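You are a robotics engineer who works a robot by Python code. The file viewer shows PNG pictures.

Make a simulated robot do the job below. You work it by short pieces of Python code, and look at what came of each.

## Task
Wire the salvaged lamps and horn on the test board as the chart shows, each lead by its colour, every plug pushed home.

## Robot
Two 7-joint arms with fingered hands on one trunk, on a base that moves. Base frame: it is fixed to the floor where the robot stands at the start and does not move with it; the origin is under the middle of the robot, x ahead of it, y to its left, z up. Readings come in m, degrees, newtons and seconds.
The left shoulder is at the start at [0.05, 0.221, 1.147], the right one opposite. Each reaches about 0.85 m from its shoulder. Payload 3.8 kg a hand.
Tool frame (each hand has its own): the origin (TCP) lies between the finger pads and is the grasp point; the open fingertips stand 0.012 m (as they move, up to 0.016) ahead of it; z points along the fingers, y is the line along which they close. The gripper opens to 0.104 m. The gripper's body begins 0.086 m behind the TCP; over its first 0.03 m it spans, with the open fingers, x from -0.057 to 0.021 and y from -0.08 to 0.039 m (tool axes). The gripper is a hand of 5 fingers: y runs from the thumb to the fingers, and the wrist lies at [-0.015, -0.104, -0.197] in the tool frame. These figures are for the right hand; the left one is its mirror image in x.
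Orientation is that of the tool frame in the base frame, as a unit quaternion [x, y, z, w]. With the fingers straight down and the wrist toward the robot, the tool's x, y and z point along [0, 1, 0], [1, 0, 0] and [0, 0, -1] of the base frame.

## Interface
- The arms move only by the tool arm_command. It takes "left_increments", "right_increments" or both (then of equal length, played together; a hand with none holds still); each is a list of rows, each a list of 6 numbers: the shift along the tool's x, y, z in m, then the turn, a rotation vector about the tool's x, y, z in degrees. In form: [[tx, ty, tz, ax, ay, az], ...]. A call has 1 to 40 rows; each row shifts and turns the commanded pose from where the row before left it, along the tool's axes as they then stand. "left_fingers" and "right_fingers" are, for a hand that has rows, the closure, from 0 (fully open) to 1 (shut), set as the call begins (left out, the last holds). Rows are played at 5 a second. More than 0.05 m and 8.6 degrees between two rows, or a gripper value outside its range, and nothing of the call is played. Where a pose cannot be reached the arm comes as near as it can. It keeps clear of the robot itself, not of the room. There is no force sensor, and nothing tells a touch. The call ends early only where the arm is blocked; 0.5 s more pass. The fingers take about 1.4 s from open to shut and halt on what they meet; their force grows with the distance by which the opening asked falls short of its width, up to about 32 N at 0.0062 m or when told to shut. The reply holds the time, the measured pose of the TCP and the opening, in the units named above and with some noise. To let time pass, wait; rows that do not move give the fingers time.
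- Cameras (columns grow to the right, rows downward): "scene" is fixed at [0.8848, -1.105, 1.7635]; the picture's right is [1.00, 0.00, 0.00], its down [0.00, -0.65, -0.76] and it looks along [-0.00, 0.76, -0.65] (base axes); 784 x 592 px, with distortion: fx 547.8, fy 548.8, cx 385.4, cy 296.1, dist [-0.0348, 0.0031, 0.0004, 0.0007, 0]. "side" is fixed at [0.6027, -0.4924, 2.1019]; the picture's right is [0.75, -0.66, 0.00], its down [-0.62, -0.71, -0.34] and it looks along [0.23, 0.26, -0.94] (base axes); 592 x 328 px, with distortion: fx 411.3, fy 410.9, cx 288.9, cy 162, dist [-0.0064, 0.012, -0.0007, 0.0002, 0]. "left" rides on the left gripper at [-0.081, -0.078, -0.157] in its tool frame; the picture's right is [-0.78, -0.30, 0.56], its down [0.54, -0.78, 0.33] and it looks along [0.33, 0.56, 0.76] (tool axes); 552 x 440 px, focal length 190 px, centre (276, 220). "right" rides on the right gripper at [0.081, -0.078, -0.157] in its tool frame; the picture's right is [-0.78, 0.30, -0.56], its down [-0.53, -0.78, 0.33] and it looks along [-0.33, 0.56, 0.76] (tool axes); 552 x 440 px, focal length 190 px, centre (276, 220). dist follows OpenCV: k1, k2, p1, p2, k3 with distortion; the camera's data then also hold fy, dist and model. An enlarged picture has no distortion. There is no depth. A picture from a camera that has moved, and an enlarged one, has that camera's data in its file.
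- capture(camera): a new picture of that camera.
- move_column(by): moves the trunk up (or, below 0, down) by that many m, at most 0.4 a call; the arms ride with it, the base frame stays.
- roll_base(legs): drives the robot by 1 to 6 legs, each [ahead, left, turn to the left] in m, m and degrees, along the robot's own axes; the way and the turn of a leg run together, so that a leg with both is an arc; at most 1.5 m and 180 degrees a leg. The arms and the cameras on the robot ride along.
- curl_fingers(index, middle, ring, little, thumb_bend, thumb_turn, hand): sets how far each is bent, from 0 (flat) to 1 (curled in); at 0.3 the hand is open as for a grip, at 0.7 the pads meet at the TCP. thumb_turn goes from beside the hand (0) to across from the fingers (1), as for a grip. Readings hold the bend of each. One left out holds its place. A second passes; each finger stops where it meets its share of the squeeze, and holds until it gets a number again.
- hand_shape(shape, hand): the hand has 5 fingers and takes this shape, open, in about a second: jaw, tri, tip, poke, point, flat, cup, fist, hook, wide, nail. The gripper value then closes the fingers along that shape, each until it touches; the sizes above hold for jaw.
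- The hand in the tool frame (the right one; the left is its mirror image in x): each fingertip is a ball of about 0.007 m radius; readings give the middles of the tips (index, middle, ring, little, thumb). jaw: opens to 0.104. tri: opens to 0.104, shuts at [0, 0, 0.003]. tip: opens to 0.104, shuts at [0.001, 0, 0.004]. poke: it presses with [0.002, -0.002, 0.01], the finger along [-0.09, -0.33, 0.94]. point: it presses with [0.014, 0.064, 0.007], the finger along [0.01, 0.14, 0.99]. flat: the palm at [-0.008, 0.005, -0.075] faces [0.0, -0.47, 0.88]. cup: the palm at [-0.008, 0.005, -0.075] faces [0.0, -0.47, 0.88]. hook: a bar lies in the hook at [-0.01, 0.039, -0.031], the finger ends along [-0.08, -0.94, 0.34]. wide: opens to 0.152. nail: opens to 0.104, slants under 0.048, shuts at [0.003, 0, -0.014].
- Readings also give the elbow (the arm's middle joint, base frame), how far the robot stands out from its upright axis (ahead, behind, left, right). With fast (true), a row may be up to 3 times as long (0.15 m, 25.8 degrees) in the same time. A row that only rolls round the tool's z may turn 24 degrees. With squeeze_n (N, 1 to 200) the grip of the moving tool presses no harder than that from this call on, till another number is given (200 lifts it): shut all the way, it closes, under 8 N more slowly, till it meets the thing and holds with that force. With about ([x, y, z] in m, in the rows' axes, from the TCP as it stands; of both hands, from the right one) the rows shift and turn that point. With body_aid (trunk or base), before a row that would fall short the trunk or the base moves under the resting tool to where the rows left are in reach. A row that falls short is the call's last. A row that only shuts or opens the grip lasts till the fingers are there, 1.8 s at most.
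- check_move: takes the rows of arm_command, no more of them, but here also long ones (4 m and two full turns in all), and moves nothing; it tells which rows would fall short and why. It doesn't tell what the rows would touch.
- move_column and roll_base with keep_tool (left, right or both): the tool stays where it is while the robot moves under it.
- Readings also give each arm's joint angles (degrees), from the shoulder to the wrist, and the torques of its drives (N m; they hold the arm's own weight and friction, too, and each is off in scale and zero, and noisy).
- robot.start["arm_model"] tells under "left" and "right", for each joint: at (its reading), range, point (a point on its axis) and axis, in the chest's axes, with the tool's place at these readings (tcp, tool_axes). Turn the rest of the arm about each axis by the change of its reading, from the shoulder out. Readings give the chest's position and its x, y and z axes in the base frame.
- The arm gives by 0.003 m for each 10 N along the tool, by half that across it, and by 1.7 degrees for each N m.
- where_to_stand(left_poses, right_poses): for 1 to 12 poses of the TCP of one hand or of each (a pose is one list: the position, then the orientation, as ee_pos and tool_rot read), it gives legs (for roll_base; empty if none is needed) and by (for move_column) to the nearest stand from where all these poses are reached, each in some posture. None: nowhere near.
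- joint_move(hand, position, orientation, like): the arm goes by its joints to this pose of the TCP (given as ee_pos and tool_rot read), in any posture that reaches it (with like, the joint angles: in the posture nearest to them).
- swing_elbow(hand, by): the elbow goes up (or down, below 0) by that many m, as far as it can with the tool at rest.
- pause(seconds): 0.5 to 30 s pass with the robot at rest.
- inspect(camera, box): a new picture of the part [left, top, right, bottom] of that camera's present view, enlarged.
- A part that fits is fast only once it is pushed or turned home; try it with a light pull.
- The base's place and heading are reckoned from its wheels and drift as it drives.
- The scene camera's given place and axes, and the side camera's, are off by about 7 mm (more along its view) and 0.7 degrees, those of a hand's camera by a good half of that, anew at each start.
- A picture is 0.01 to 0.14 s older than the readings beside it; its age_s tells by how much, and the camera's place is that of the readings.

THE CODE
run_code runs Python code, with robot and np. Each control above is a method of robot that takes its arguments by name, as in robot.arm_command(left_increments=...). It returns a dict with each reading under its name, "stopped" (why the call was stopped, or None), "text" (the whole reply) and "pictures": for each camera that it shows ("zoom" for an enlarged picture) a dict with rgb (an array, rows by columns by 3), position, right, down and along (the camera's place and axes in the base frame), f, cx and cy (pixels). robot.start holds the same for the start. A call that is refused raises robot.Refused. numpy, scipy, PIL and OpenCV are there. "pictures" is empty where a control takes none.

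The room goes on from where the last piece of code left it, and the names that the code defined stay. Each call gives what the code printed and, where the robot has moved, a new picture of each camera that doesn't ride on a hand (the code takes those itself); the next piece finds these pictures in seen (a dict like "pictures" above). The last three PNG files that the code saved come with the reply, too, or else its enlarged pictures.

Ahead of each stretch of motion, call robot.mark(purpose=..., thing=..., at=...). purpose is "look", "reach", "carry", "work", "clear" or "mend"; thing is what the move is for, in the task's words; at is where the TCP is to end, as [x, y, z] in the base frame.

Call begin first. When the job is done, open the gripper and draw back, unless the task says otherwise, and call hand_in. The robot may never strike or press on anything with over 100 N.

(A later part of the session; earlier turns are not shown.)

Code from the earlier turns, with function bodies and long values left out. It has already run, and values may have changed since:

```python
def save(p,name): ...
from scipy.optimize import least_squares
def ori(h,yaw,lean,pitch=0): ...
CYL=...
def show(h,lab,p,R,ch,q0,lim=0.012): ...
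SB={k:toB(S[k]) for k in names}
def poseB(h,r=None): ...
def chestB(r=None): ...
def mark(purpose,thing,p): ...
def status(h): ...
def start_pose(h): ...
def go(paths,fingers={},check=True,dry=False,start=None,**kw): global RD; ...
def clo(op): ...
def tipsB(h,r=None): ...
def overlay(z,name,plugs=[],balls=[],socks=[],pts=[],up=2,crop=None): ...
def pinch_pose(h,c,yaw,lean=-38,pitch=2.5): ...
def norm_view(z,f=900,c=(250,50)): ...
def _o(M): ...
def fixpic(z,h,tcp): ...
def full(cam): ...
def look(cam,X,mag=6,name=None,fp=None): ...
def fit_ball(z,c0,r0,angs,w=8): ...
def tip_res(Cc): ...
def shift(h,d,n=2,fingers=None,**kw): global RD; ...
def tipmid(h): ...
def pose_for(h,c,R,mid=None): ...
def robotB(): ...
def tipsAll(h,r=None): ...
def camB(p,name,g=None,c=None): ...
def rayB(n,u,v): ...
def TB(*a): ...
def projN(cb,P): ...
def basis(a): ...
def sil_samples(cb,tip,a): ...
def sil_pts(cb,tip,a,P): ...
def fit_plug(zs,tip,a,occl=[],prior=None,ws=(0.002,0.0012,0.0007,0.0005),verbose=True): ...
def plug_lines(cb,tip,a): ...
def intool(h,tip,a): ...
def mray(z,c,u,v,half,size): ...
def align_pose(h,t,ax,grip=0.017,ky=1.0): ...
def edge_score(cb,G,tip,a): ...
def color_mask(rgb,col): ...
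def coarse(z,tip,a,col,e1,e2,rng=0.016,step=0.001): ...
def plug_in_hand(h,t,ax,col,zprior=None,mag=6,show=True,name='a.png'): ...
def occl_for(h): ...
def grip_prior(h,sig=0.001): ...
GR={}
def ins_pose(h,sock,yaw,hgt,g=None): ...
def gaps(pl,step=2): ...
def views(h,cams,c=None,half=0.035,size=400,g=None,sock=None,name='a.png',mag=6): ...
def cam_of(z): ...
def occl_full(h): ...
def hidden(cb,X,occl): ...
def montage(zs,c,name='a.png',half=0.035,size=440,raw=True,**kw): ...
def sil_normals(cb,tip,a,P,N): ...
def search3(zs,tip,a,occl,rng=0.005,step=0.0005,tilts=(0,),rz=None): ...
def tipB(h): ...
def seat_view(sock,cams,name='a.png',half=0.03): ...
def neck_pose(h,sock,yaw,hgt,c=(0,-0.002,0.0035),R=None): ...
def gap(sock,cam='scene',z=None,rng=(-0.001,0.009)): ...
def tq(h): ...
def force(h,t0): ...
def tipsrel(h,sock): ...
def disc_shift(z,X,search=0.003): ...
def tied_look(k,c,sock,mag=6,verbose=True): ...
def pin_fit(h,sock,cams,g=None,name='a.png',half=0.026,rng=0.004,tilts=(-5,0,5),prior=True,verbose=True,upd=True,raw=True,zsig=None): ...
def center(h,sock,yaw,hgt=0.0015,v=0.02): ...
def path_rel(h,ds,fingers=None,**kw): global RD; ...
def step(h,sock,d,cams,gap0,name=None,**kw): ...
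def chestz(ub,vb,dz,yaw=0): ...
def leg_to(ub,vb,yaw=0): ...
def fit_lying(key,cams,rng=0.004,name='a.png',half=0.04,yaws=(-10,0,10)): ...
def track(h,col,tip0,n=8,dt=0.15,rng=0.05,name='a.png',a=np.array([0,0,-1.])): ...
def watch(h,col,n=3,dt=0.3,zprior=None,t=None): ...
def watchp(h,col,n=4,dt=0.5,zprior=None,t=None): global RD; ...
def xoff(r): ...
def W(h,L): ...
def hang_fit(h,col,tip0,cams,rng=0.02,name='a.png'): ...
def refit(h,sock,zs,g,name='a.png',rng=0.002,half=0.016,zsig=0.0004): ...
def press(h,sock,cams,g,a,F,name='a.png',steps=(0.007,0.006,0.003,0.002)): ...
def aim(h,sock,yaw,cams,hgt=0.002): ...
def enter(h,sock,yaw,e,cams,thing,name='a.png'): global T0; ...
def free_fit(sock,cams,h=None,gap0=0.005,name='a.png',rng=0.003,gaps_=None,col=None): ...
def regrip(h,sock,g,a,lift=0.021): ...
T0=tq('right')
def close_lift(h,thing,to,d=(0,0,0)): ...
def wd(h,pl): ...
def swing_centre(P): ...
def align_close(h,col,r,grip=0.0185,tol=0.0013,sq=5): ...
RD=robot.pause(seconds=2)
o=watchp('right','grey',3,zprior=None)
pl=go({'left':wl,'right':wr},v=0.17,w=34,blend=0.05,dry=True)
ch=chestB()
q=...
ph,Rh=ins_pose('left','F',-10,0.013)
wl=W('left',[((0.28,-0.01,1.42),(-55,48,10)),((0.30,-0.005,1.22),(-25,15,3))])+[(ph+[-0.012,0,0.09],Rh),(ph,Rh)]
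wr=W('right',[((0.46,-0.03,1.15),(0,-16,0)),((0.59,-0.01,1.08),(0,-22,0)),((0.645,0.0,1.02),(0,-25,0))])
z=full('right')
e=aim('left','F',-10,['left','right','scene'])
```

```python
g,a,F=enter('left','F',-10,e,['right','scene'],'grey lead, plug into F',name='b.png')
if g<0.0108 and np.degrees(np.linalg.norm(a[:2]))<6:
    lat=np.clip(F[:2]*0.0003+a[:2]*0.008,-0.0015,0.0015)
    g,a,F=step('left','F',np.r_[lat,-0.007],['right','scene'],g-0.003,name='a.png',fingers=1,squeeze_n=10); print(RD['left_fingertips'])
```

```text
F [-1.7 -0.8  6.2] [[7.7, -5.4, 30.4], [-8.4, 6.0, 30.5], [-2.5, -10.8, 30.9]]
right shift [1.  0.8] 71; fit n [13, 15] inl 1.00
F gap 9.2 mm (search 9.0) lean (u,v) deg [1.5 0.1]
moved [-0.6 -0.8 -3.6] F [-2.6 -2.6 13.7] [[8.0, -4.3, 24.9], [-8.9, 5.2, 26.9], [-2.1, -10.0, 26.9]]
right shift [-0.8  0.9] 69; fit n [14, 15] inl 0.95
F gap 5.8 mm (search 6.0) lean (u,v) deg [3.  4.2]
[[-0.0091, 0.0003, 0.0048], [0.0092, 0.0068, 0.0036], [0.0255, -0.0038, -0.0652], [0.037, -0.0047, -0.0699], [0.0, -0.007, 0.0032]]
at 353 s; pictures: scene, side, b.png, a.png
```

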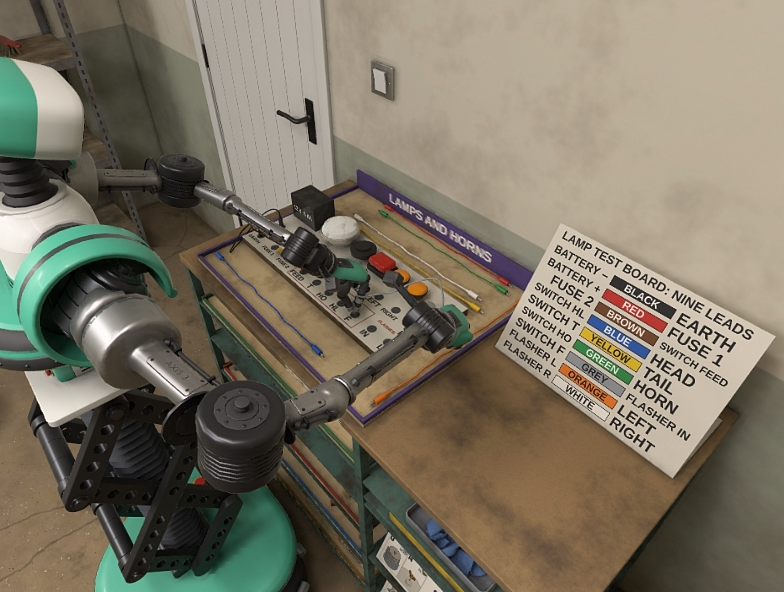

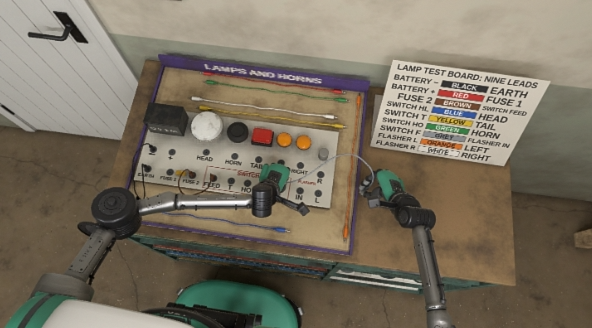

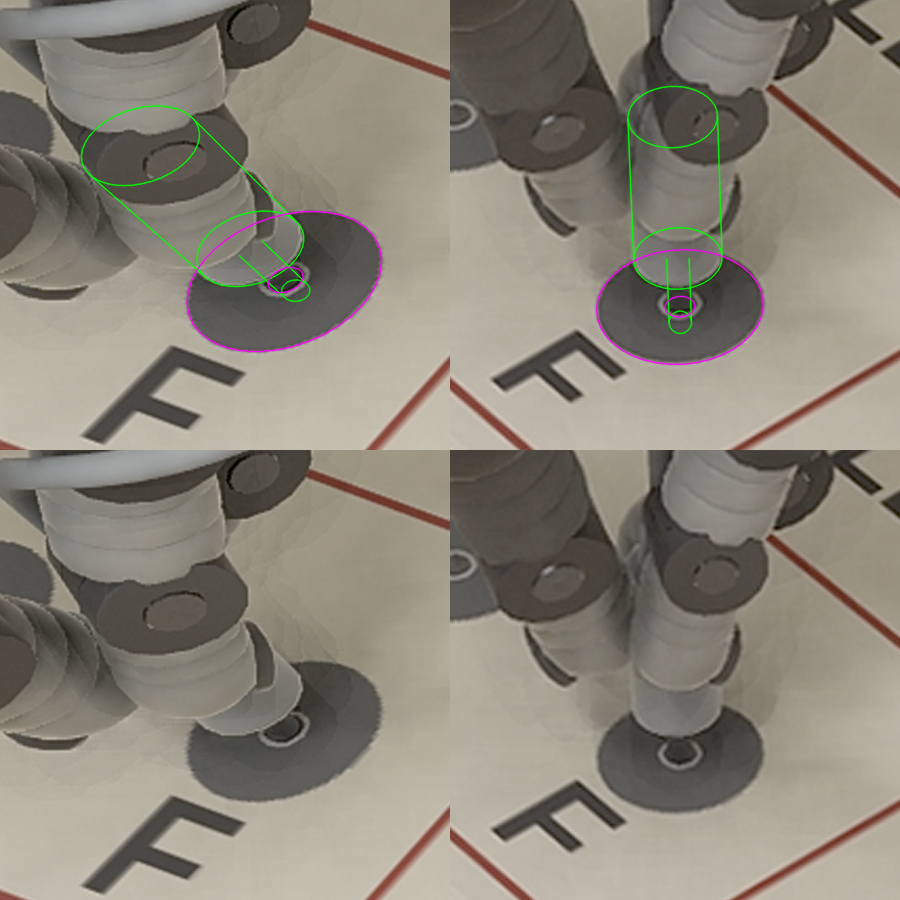

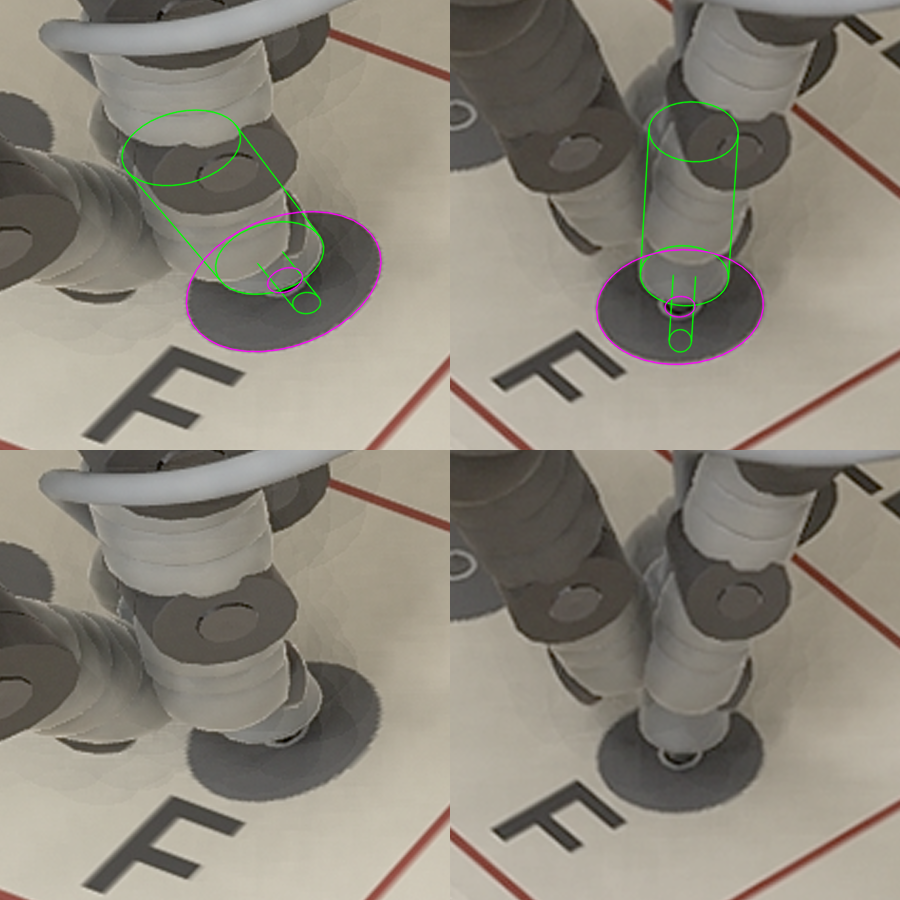

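```python
g,a,F=step('left','F',[-0.0013,-0.0018,-0.004],['right','scene'],0.003,name='a.png'); print(RD['left_fingertips'])
if g>0.0006 and g<0.005 and F[2]<16:
    lat=np.clip(F[:2]*0.0003+a[:2]*0.008,-0.0015,0.0015)
    g,a,F=step('left','F',np.r_[lat,-(g+0.002)],['right','scene'],0.0005,name='b.png'); print(RD['left_fingertips'])
```

```text
moved [ 0.6 -1.6 -6.2] F [1.8 0.4 7.7] [[8.6, -5.8, 18.7], [-8.3, 3.6, 20.8], [-1.2, -10.4, 21.0]]
right shift [0.3 0.8] 63; fit n [7, 4] inl 0.95
F gap 0.4 mm (search 0.5) lean (u,v) deg [-0.2  4.8]
[[-0.0091, 0.0003, 0.0048], [0.0092, 0.0068, 0.0036], [0.025, -0.0043, -0.0644], [0.037, -0.0047, -0.0699], [-0.0001, -0.0058, 0.0029]]
at 354 s; pictures: scene, side, a.png
```

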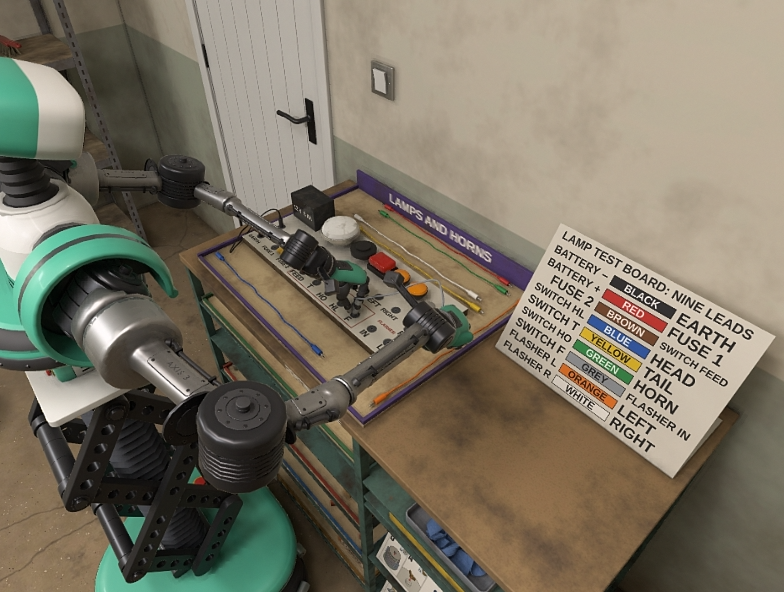

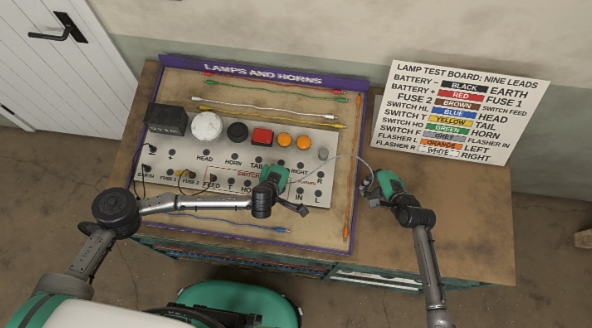

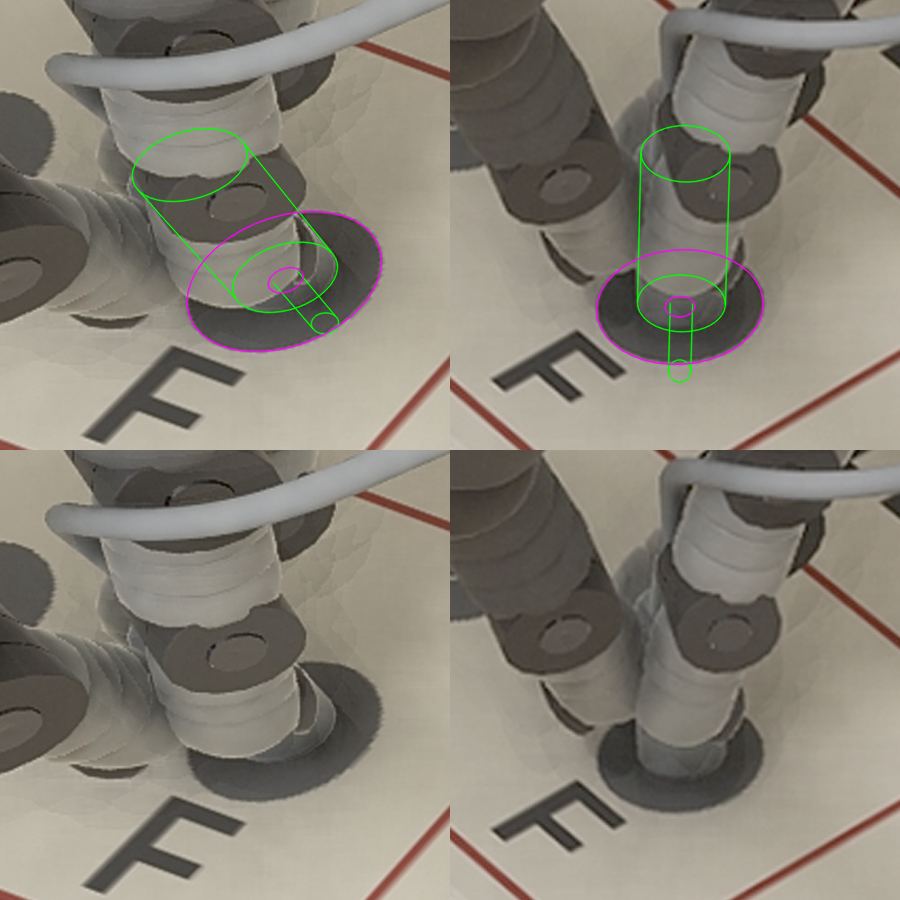

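```python
def seat_pull(h,sock,cams,F,thing,dz=0.0035,lat=None):
    p0=poseB(h)[0]
    if dz:
        shift(h,np.r_[np.clip(F[:2]*0.0002,-0.001,0.001) if lat is None else lat,-dz],n=2); F=force(h,T0); print('moved',((poseB(h)[0]-p0)*1e3).round(1),'F',F.round(1),tipsrel(h,sock))
    return F
F=seat_pull('left','F',None,F,'',0.004,lat=[0.0002,-0.0003])
g,a=free_fit('F',['right','scene'],'left',gap0=0.0,name='b.png')
def pull_open(h,sock,cams,F,thing,k=0.00055):
    mark('work',thing+', light pull',poseB(h)[0]+[0,0,0.001])
    shift(h,[0,0,F[2]*k+0.002],n=3,fingers=1,squeeze_n=6); F=force(h,T0); print('pull',F.round(1),tipsrel(h,sock))
    if F[2]>-1.5: shift(h,[0,0,min((F[2]+3)*k,0.003)],n=1); F=force(h,T0); print('pull',F.round(1),tipsrel(h,sock))
    mark('clear',thing,poseB(h)[0]+[0,0,0.05])
    shift(h,[0,0,0],n=1,fingers=clo(0.028)); print(RD[h+'_opening'])
    return free_fit(sock,cams,h,gap0=0.0003,name='a.png')
if g<0.0007 and F[2]>11: g,a=pull_open('left','F',['right','scene','left'],F,'grey lead in F',k=0.00045)
```

```text
moved [-0.7  0.3 -2. ] F [ 1.2  0.2 15.6] [[7.9, -5.5, 16.7], [-9.0, 3.9, 18.8], [-1.9, -10.1, 19.0]]
right shift [0.3 0.9] 62; fit n [3, 4] inl 1.00
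F gap 0.4 mm (search 0.5) lean (u,v) deg [6.  1.5]
pull [ 0.7 -0.9 -4.2] [[7.4, -5.4, 21.7], [-9.3, 5.1, 20.4], [-0.6, -9.9, 20.7]]
0.0301
right shift [-1.3 -0.1] 69; left shift [-0.4 -1.4] 69; fit n [31, 30, 20] inl 0.99
F gap -0.2 mm (search 0.0) lean (u,v) deg [-1.4  1.2]
at 357 s; pictures: scene, side, b.png, a.png
```

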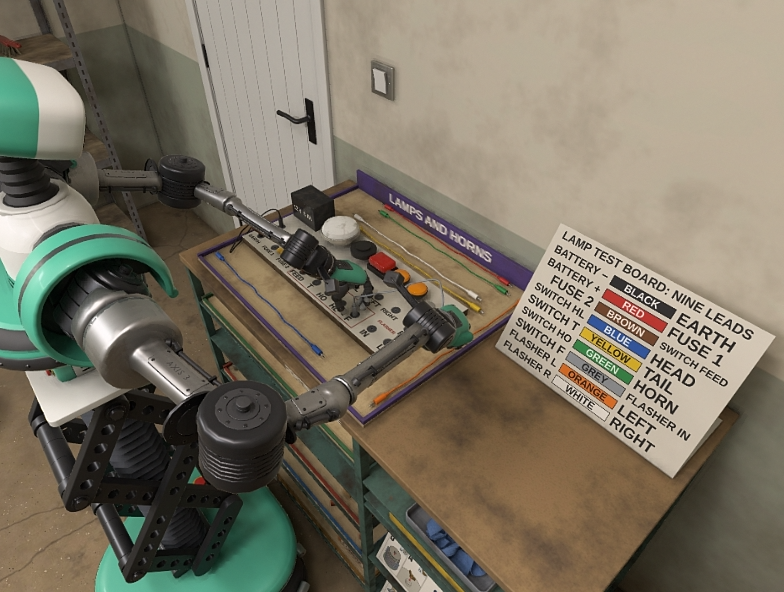

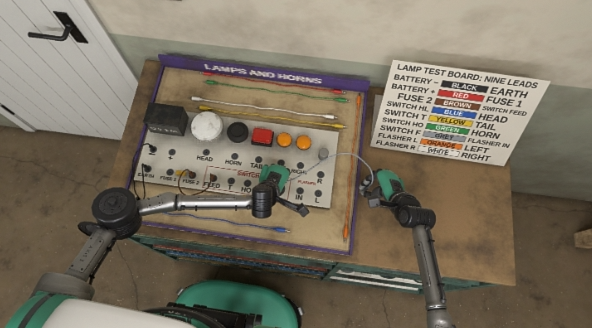

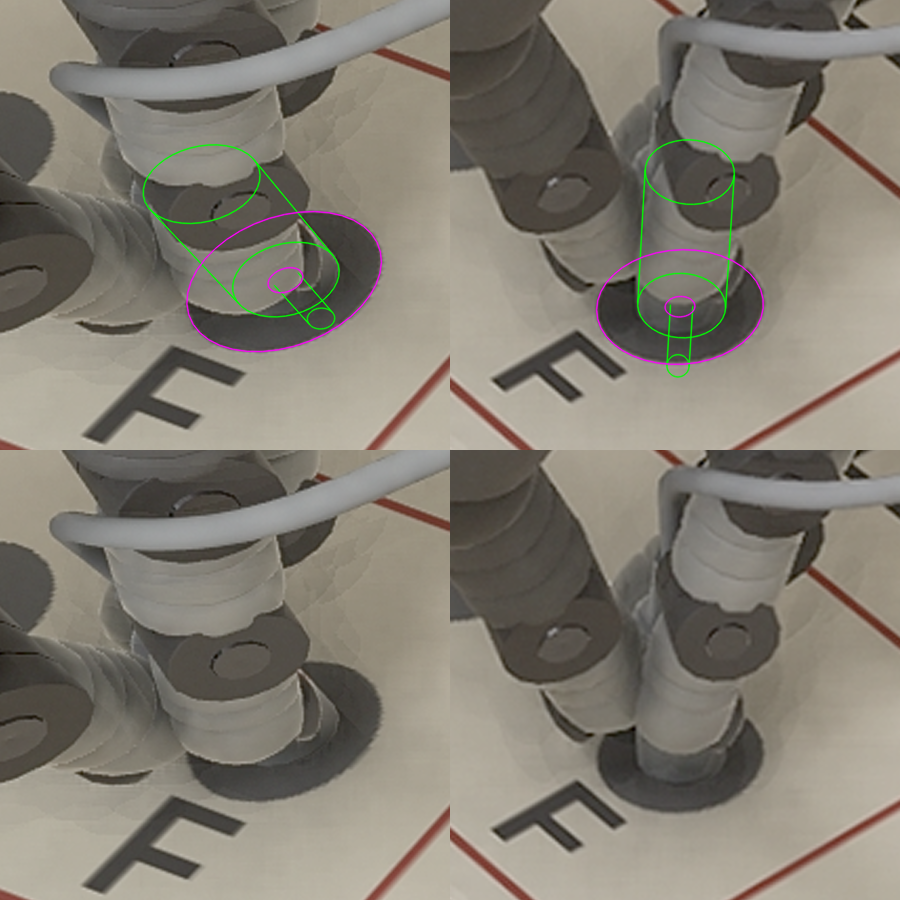

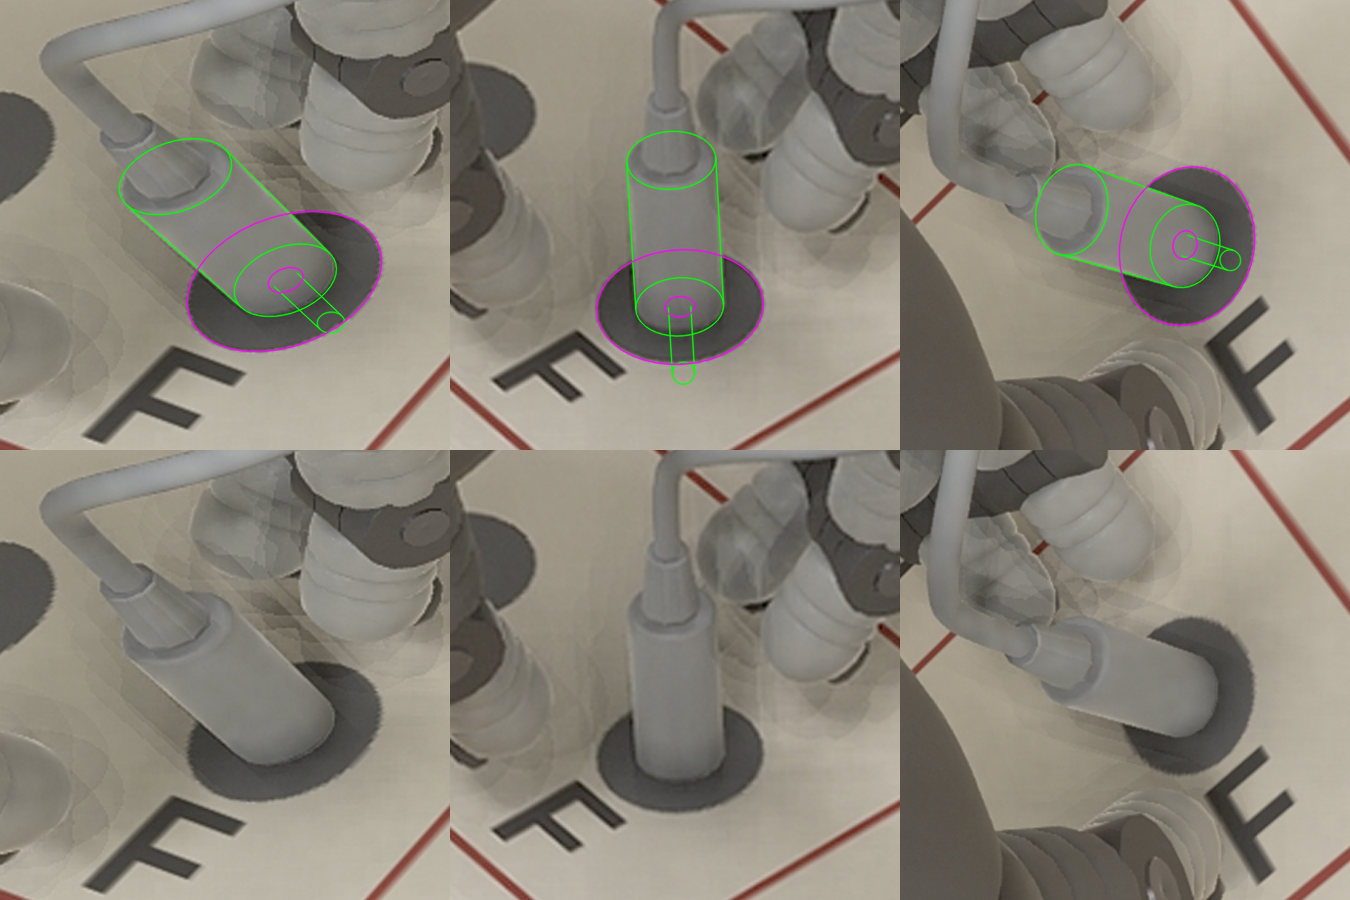

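```python
pw=np.array([0.255,0.02,1.08]); p,R=poseB('left')
wl=[(p+[-0.003,0,0.045],R),(p+[-0.06,0.01,0.11],ori('left',0,-15)),(pw,ori('left',0,-25))]
GR['right']=(np.array([-0.004,-0.002,0.035]),np.array([-0.08,-0.06,0.995]))
ph,Rh=ins_pose('right','IN',50,0.013)
wr=W('right',[((0.58,0.045,1.06),(20,-18,0)),((0.50,0.04,1.045),(45,-8,0))])+[(ph+[0.003,0.005,0.04],Rh),(ph,Rh)]
pl=go({'left':wl,'right':wr},v=0.11,w=28,blend=0.03,dry=True); gaps(pl,2)
mark('carry','grey lead, plug to IN',ph)
ok=go({'left':wl,'right':wr},v=0.11,w=28,blend=0.03)
status('left');status('right'); print(RD['right_fingertips'])
tip,a,zs=pin_fit('right','IN',['right','left','scene'],rng=0.005,tilts=(-8,-4,0,4,8))
z=full('left'); save(z,'b.png'); z=full('right'); save(z,'c.png')
```

```text
CHECK 16 every row is in reach
left 
0.25/0.133 0.23/0.114 0.21/0.101 0.19/0.091 0.18/0.097 0.18/0.125 0.21/0.151 0.24/0.173 0.24/0.176 
left p [0.2543 0.0192 1.0814] q [72.4, 41.2, -73.0, 110.8, 50.1, -64.7, 79.4] elb [-0.13  -0.241  1.21 ] op 0.0294 tips [-0.0088, 0.021, 0.0036] [-0.0009, -0.0217, 0.0026] stop None
right p [ 0.4681 -0.0039  0.9633] q [49.1, 62.2, -58.5, 99.8, 90.2, -49.0, -23.9] elb [ 0.732 -0.344  1.185] op 0.0 tips [0.008, 0.0024, 0.0044] [0.0018, -0.01, 0.0036] stop None
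[[0.008, 0.0024, 0.0044], [-0.009, 0.0104, 0.0049], [-0.0258, -0.005, -0.0631], [-0.0371, -0.006, -0.068], [0.0018, -0.01, 0.0036]]
right [-0.3  0.8] 69; left [-1.4 -1. ] 77; fit n [6, 6, 9] inl 0.86
right tip [-1.7 -4.2 30.8] axis [-0.    -0.114  0.993] tilt 6.6 at tips xy [-1.7 -1. ] grip from front 14.0 | board tip [ 0.4693 -0.0059  0.9322] axis [-0.012 -0.094 -0.996]
  pin - socket (mm) [-0.08 -5.71 17.61] lean (u,v) [0.7 5.4]
at 361 s; pictures: scene, side, a.png, b.png, c.png
```

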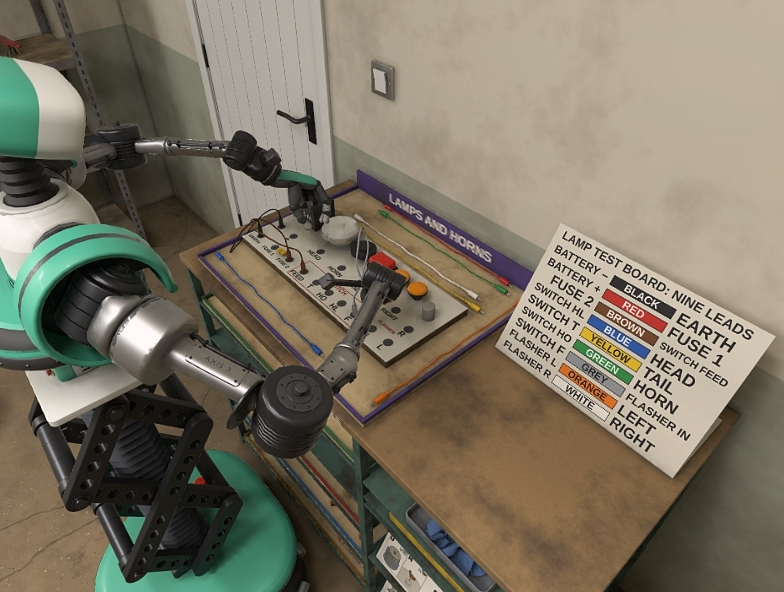

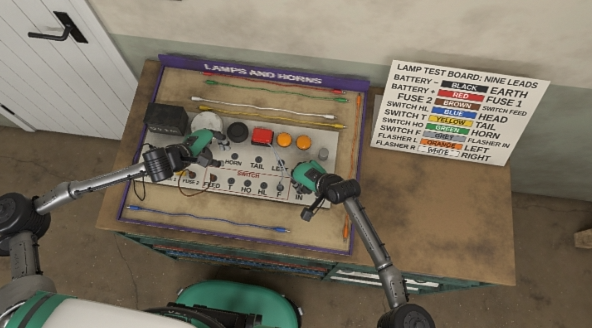

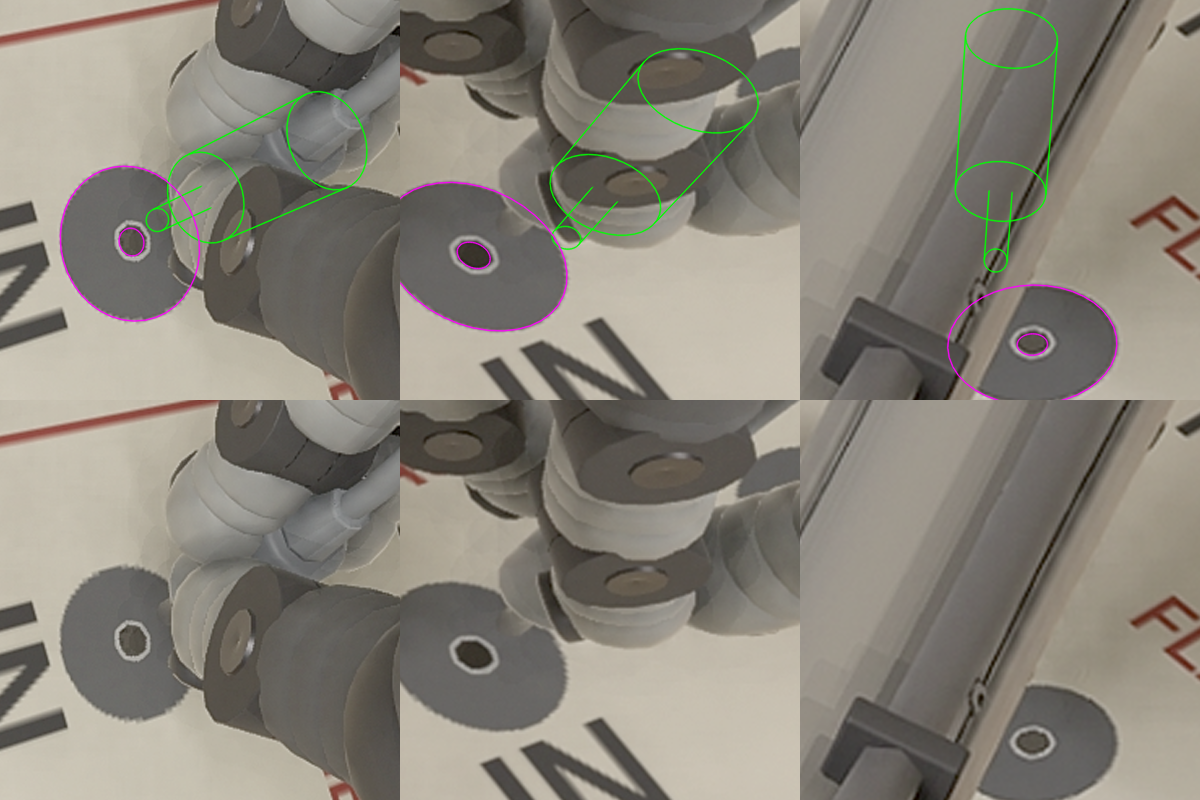

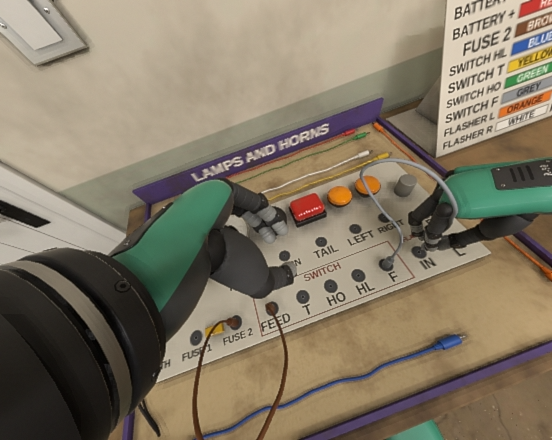

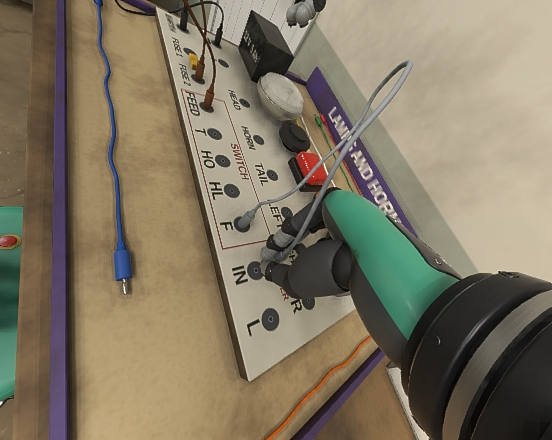

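```python
c=SB['IN']+[0,0,0.026]
zs=[tied_look(k,SB['IN']+[0,0,0.02],'IN',6,True) for k in('right','left')]+[look('side',c,6)]
g0=(np.array([-0.004,0.002,0.035]),np.array([-0.06,0.0,0.998])); GR['right']=g0
montage(zs,c,name='a.png',half=0.028,size=600,plugs=[tipB('right')],socks=[SB['IN']])
```

```text
right [-0.3  0.8] 69; left [-1.4 -1. ] 77;
at 361 s; pictures: a.png
```

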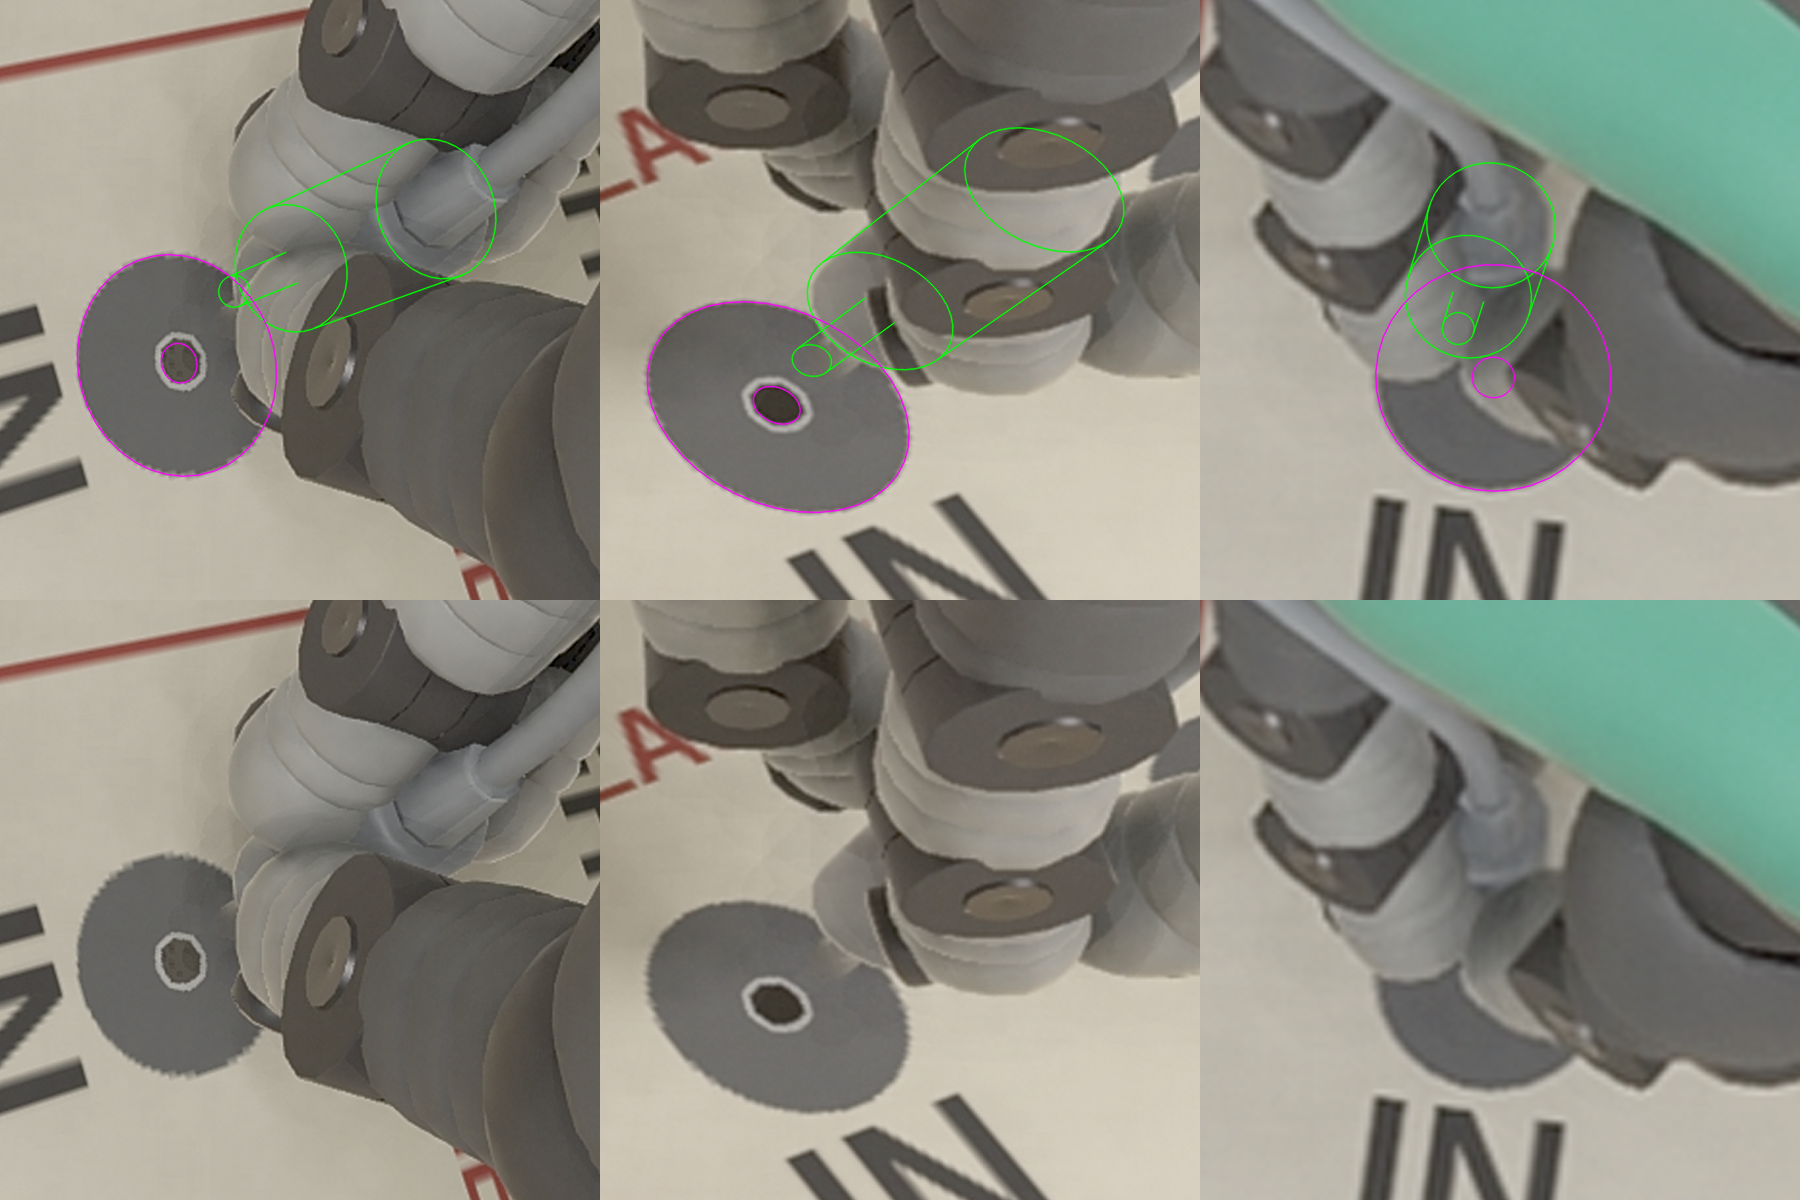

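```python
def pts_fit(h,zs,c,half,size,obs,g,sock=None):
    """obs: (view index, distance from the pin's tip along the axis, u, v in that view's montage tile, sigma px)"""
    p,R=poseB(h); t0,a0=p+R@g[0],R@g[1]; e1,e2=basis(a0)
    rays=[(mray(zs[i],c,u,v,half,size),s,sg*2*half/size) for i,s,u,v,sg in obs]
    def unp(x): a=a0+x[3]*e1+x[4]*e2; a/=np.linalg.norm(a); return t0+x[:3],a
    def f(x):
        t,a=unp(x); r=[x[:3]/0.003,x[3:]/0.1]
        for (o,d),s,sg in rays: w=t-a*s-o; r.append((w-d*(w@d)/(d@d))/sg)
        return np.concatenate(r)
    s=least_squares(f,np.zeros(5),x_scale=[1e-3]*3+[.05]*2); t,a=unp(s.x); print('res',np.abs(s.fun[5:]).max().round(2))
    if sock: print('pin - socket',((t-SB[sock])*1e3).round(2),'lean',np.degrees(-a[:2]).round(1))
    return t,a
tip,a=pts_fit('right',zs,c,0.028,600,[(0,0.0395,430,212,3),(0,0.0015,238,305,6),(0,0.0135,291,280,5),(1,0.0135,283,312,3),(1,0.0015,222,363,4),(2,0.0395,297,232,5)],g0,'IN')
OC=[np.r_[o[:3],o[3]-0.001] for o in occl_full('right')]; a0=a.copy(); t0=tip.copy()
tip,a=fit_plug(zs[:2],tip,a,occl=OC,prior=lambda t,aa:np.r_[(t-t0)/0.0004,(aa-a0)/0.01],ws=(0.0004,0.0004))
GR['right']=intool('right',tip,a); print((tip-SB['IN'])*1e3)
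montage(zs,c,name='a.png',half=0.028,size=600,plugs=[(tip,a)],socks=[SB['IN']],raw=False)
```

```text
res 0.88
pin - socket [-2.59 -0.16 12.79] lean [ 2.1 -1.7]
fit n [4, 8] inl 1.00
right tip [-5.   1.1 35.7] axis [-0.08  -0.019  0.997] tilt 4.7 at tips xy [-2.4  1.7] grip from front 18.8 | board tip [ 0.4668 -0.0001  0.9274] axis [-0.035  0.029 -0.999]
[-2.5318  0.0884 12.8017]
at 361 s; pictures: a.png
```

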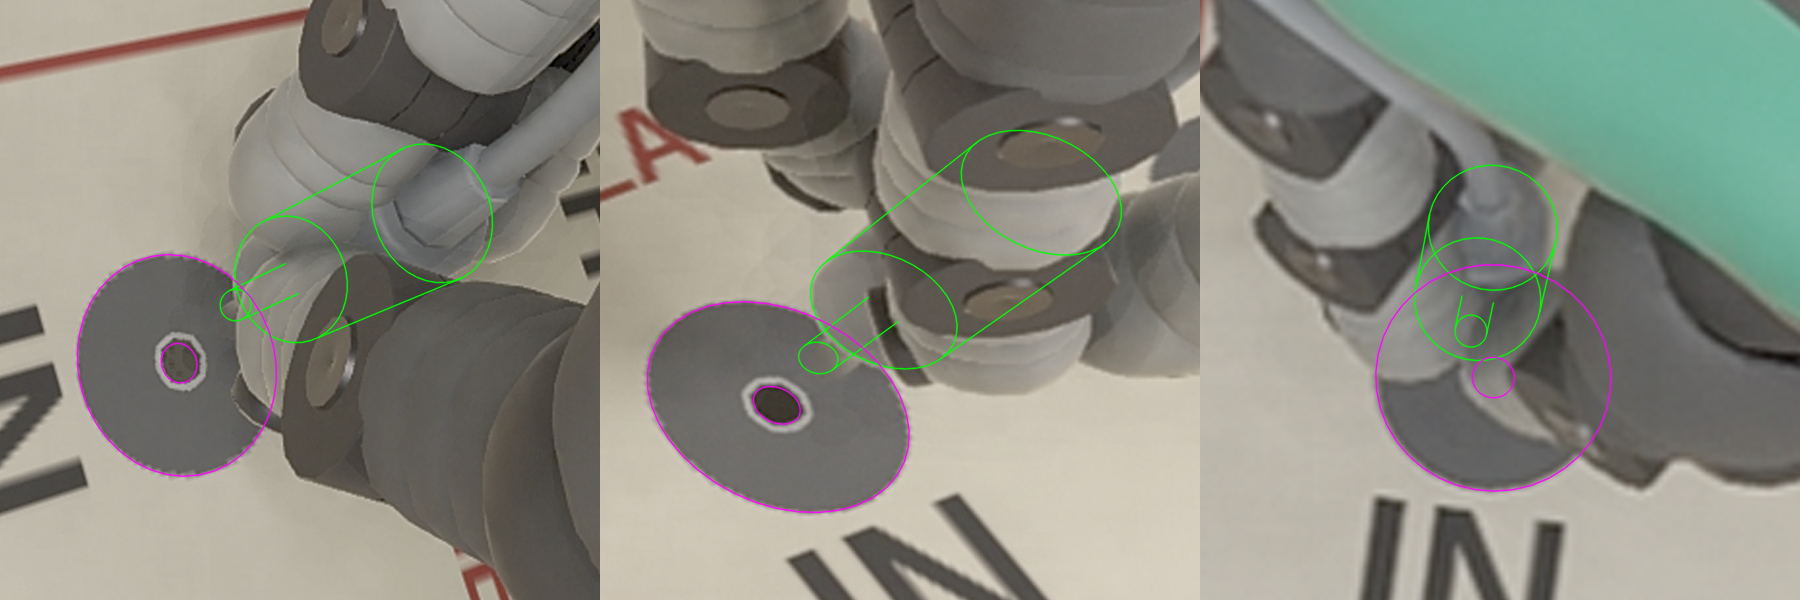

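```python
e=aim('right','IN',50,['right','left']); print(RD['right_fingertips'])
```

```text
by readings [-0.82  3.9   3.28]
right [ 0.1 -2. ] 59; left [-1.5 -0.9] 69; fit n [5, 2] inl 0.88
  pin - socket (mm) [-1.39  2.19  3.23] lean (u,v) [0.1 0. ] in tool [-3.3  0.4 35.9]
[[0.008, 0.0024, 0.0044], [-0.009, 0.0104, 0.0049], [-0.0258, -0.005, -0.0631], [-0.0371, -0.006, -0.068], [0.0018, -0.01, 0.0036]]
at 362 s; pictures: scene, side, a.png
```

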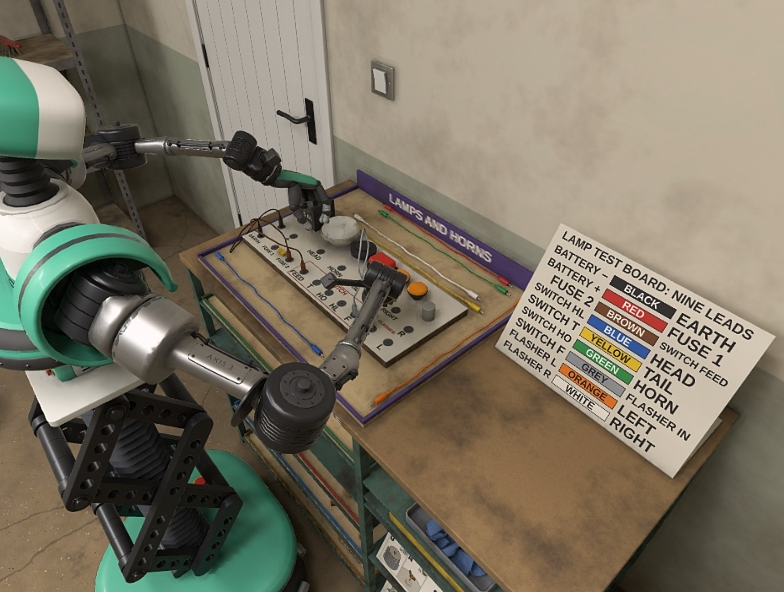

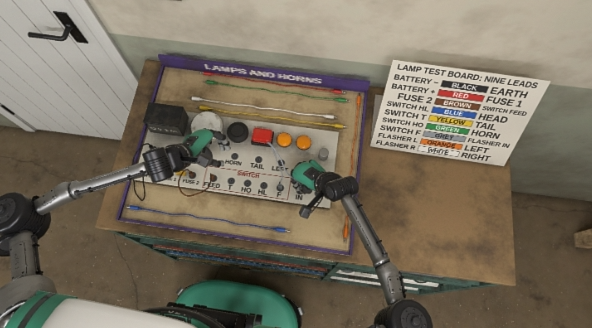

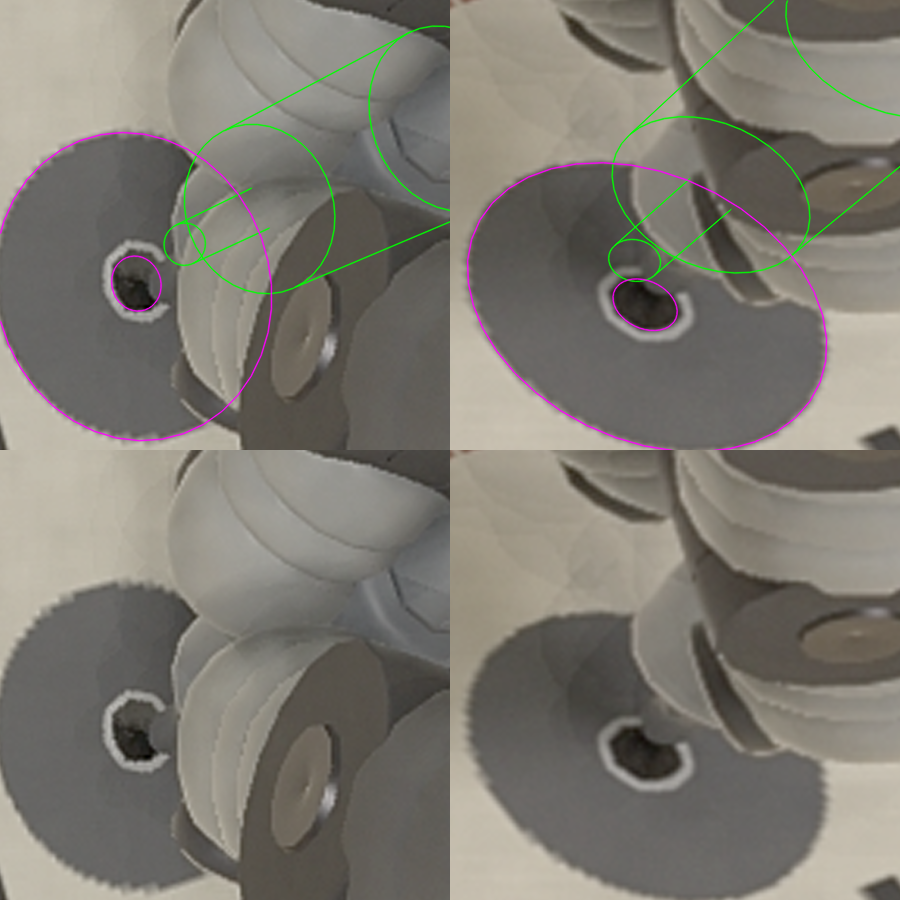

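```python
def aim_view(h,sock,cams,half=0.012,size=600):
    global AIM
    c=SB[sock]+[0,0,0.005]; zs=[tied_look(k,SB[sock]+[0,0,0.008],sock,6,True) for k in cams]; AIM=(zs,c,half,size)
    montage(zs,c,half=half,size=size,socks=[SB[sock]],raw=False)
aim_view('right','IN',['right','left'])
```

```text
right [ 0.1 -2. ] 59; left [-1.5 -0.9] 69;
at 362 s; pictures: a.png
```

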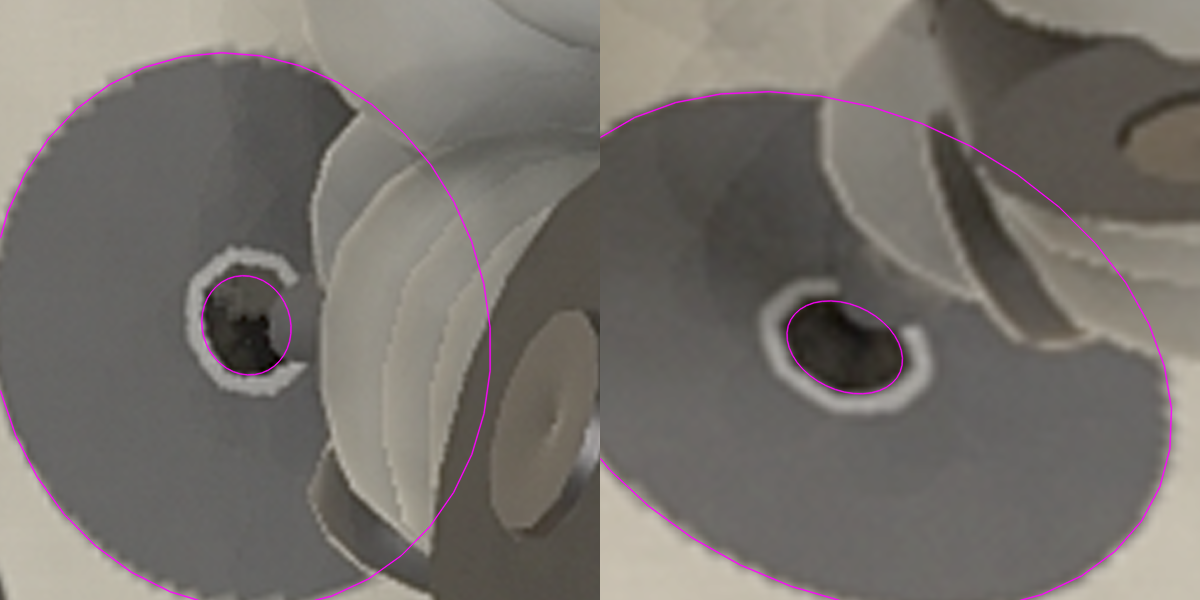

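```python
def tip_from(pts,sock):
    zs,c,half,size=AIM; rays=[mray(z,c,u,v,half,size) for z,(u,v) in zip(zs,pts) if u is not None]
    rays=[(o,d/np.linalg.norm(d)) for o,d in rays]
    A=sum(np.eye(3)-np.outer(d,d) for o,d in rays); X=np.linalg.solve(A,sum((np.eye(3)-np.outer(d,d))@o for o,d in rays))
    print('miss',[round(np.linalg.norm(np.cross(X-o,d))*1e3,2) for o,d in rays],'tip - socket',((X-[0,0,0.0015]-SB[sock])*1e3).round(2))
    for o,d in rays:
        print(' single ray at tip heights 1,2,3 mm:',[(((o+d*((SB[sock][2]+0.0015+hh-o[2])/d[2]))-SB[sock])[:2]*1e3).round(1).tolist() for hh in(0.001,0.002,0.003)])
    return X-[0,0,0.0015]-SB[sock]
e=tip_from([(306,324),(285,292)],'IN')
```

```text
miss [np.float64(0.04), np.float64(0.04)] tip - socket [0.83 0.84 1.77]
 single ray at tip heights 1,2,3 mm: [[0.8, 1.3], [0.9, 0.8], [0.9, 0.2]]
 single ray at tip heights 1,2,3 mm: [[1.3, 0.9], [0.7, 0.8], [0.0, 0.6]]
at 362 s; pictures: none, as the robot has not moved
```

```python
g,a,F=enter('right','IN',50,e,['left','right','side'],'grey lead, plug into IN',name='b.png')
print(RD['right_fingertips'])
if F[2]<6.5:
    lat=np.clip(F[:2]*0.0003,-0.0015,0.0015)
    g,a,F=step('right','IN',np.r_[lat,-0.007],['left','right','side'],0.0065,name='a.png',fingers=1,squeeze_n=10); print(RD['right_fingertips'])
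```

```text
F [-0.6  1.2  3.2] [[-7.2, -6.3, 30.7], [-3.4, 12.3, 27.6], [4.5, -7.1, 29.9]]
left shift [-1.5 -0.9] 65; right shift [-0.5 -1.2] 46; fit n [11, 4, 6] inl 0.97
IN gap 9.6 mm (search 9.5) lean (u,v) deg [-5.6  1.5]
[[0.0079, 0.0014, 0.0029], [-0.009, 0.0104, 0.0049], [-0.0258, -0.005, -0.0631], [-0.0371, -0.006, -0.068], [0.0009, -0.0081, 0.0029]]
moved [ 0.3 -0.5 -5.4] F [ 1.7  1.7 10. ] [[-5.2, -9.0, 26.2], [-3.3, 10.7, 23.3], [3.0, -7.9, 24.0]]
left shift [-0.6 -0.6] 62; right shift [-0.6  0.5] 40; fit n [13, 3, 8] inl 0.91
IN gap 6.0 mm (search 6.0) lean (u,v) deg [-5.8  1.4]
[[0.0085, -0.0014, 0.002], [-0.0079, 0.0098, 0.0039], [-0.0252, -0.0038, -0.0651], [-0.0373, -0.0052, -0.0705], [0.0023, -0.007, 0.0035]]
at 365 s; pictures: scene, side, b.png, a.png
```

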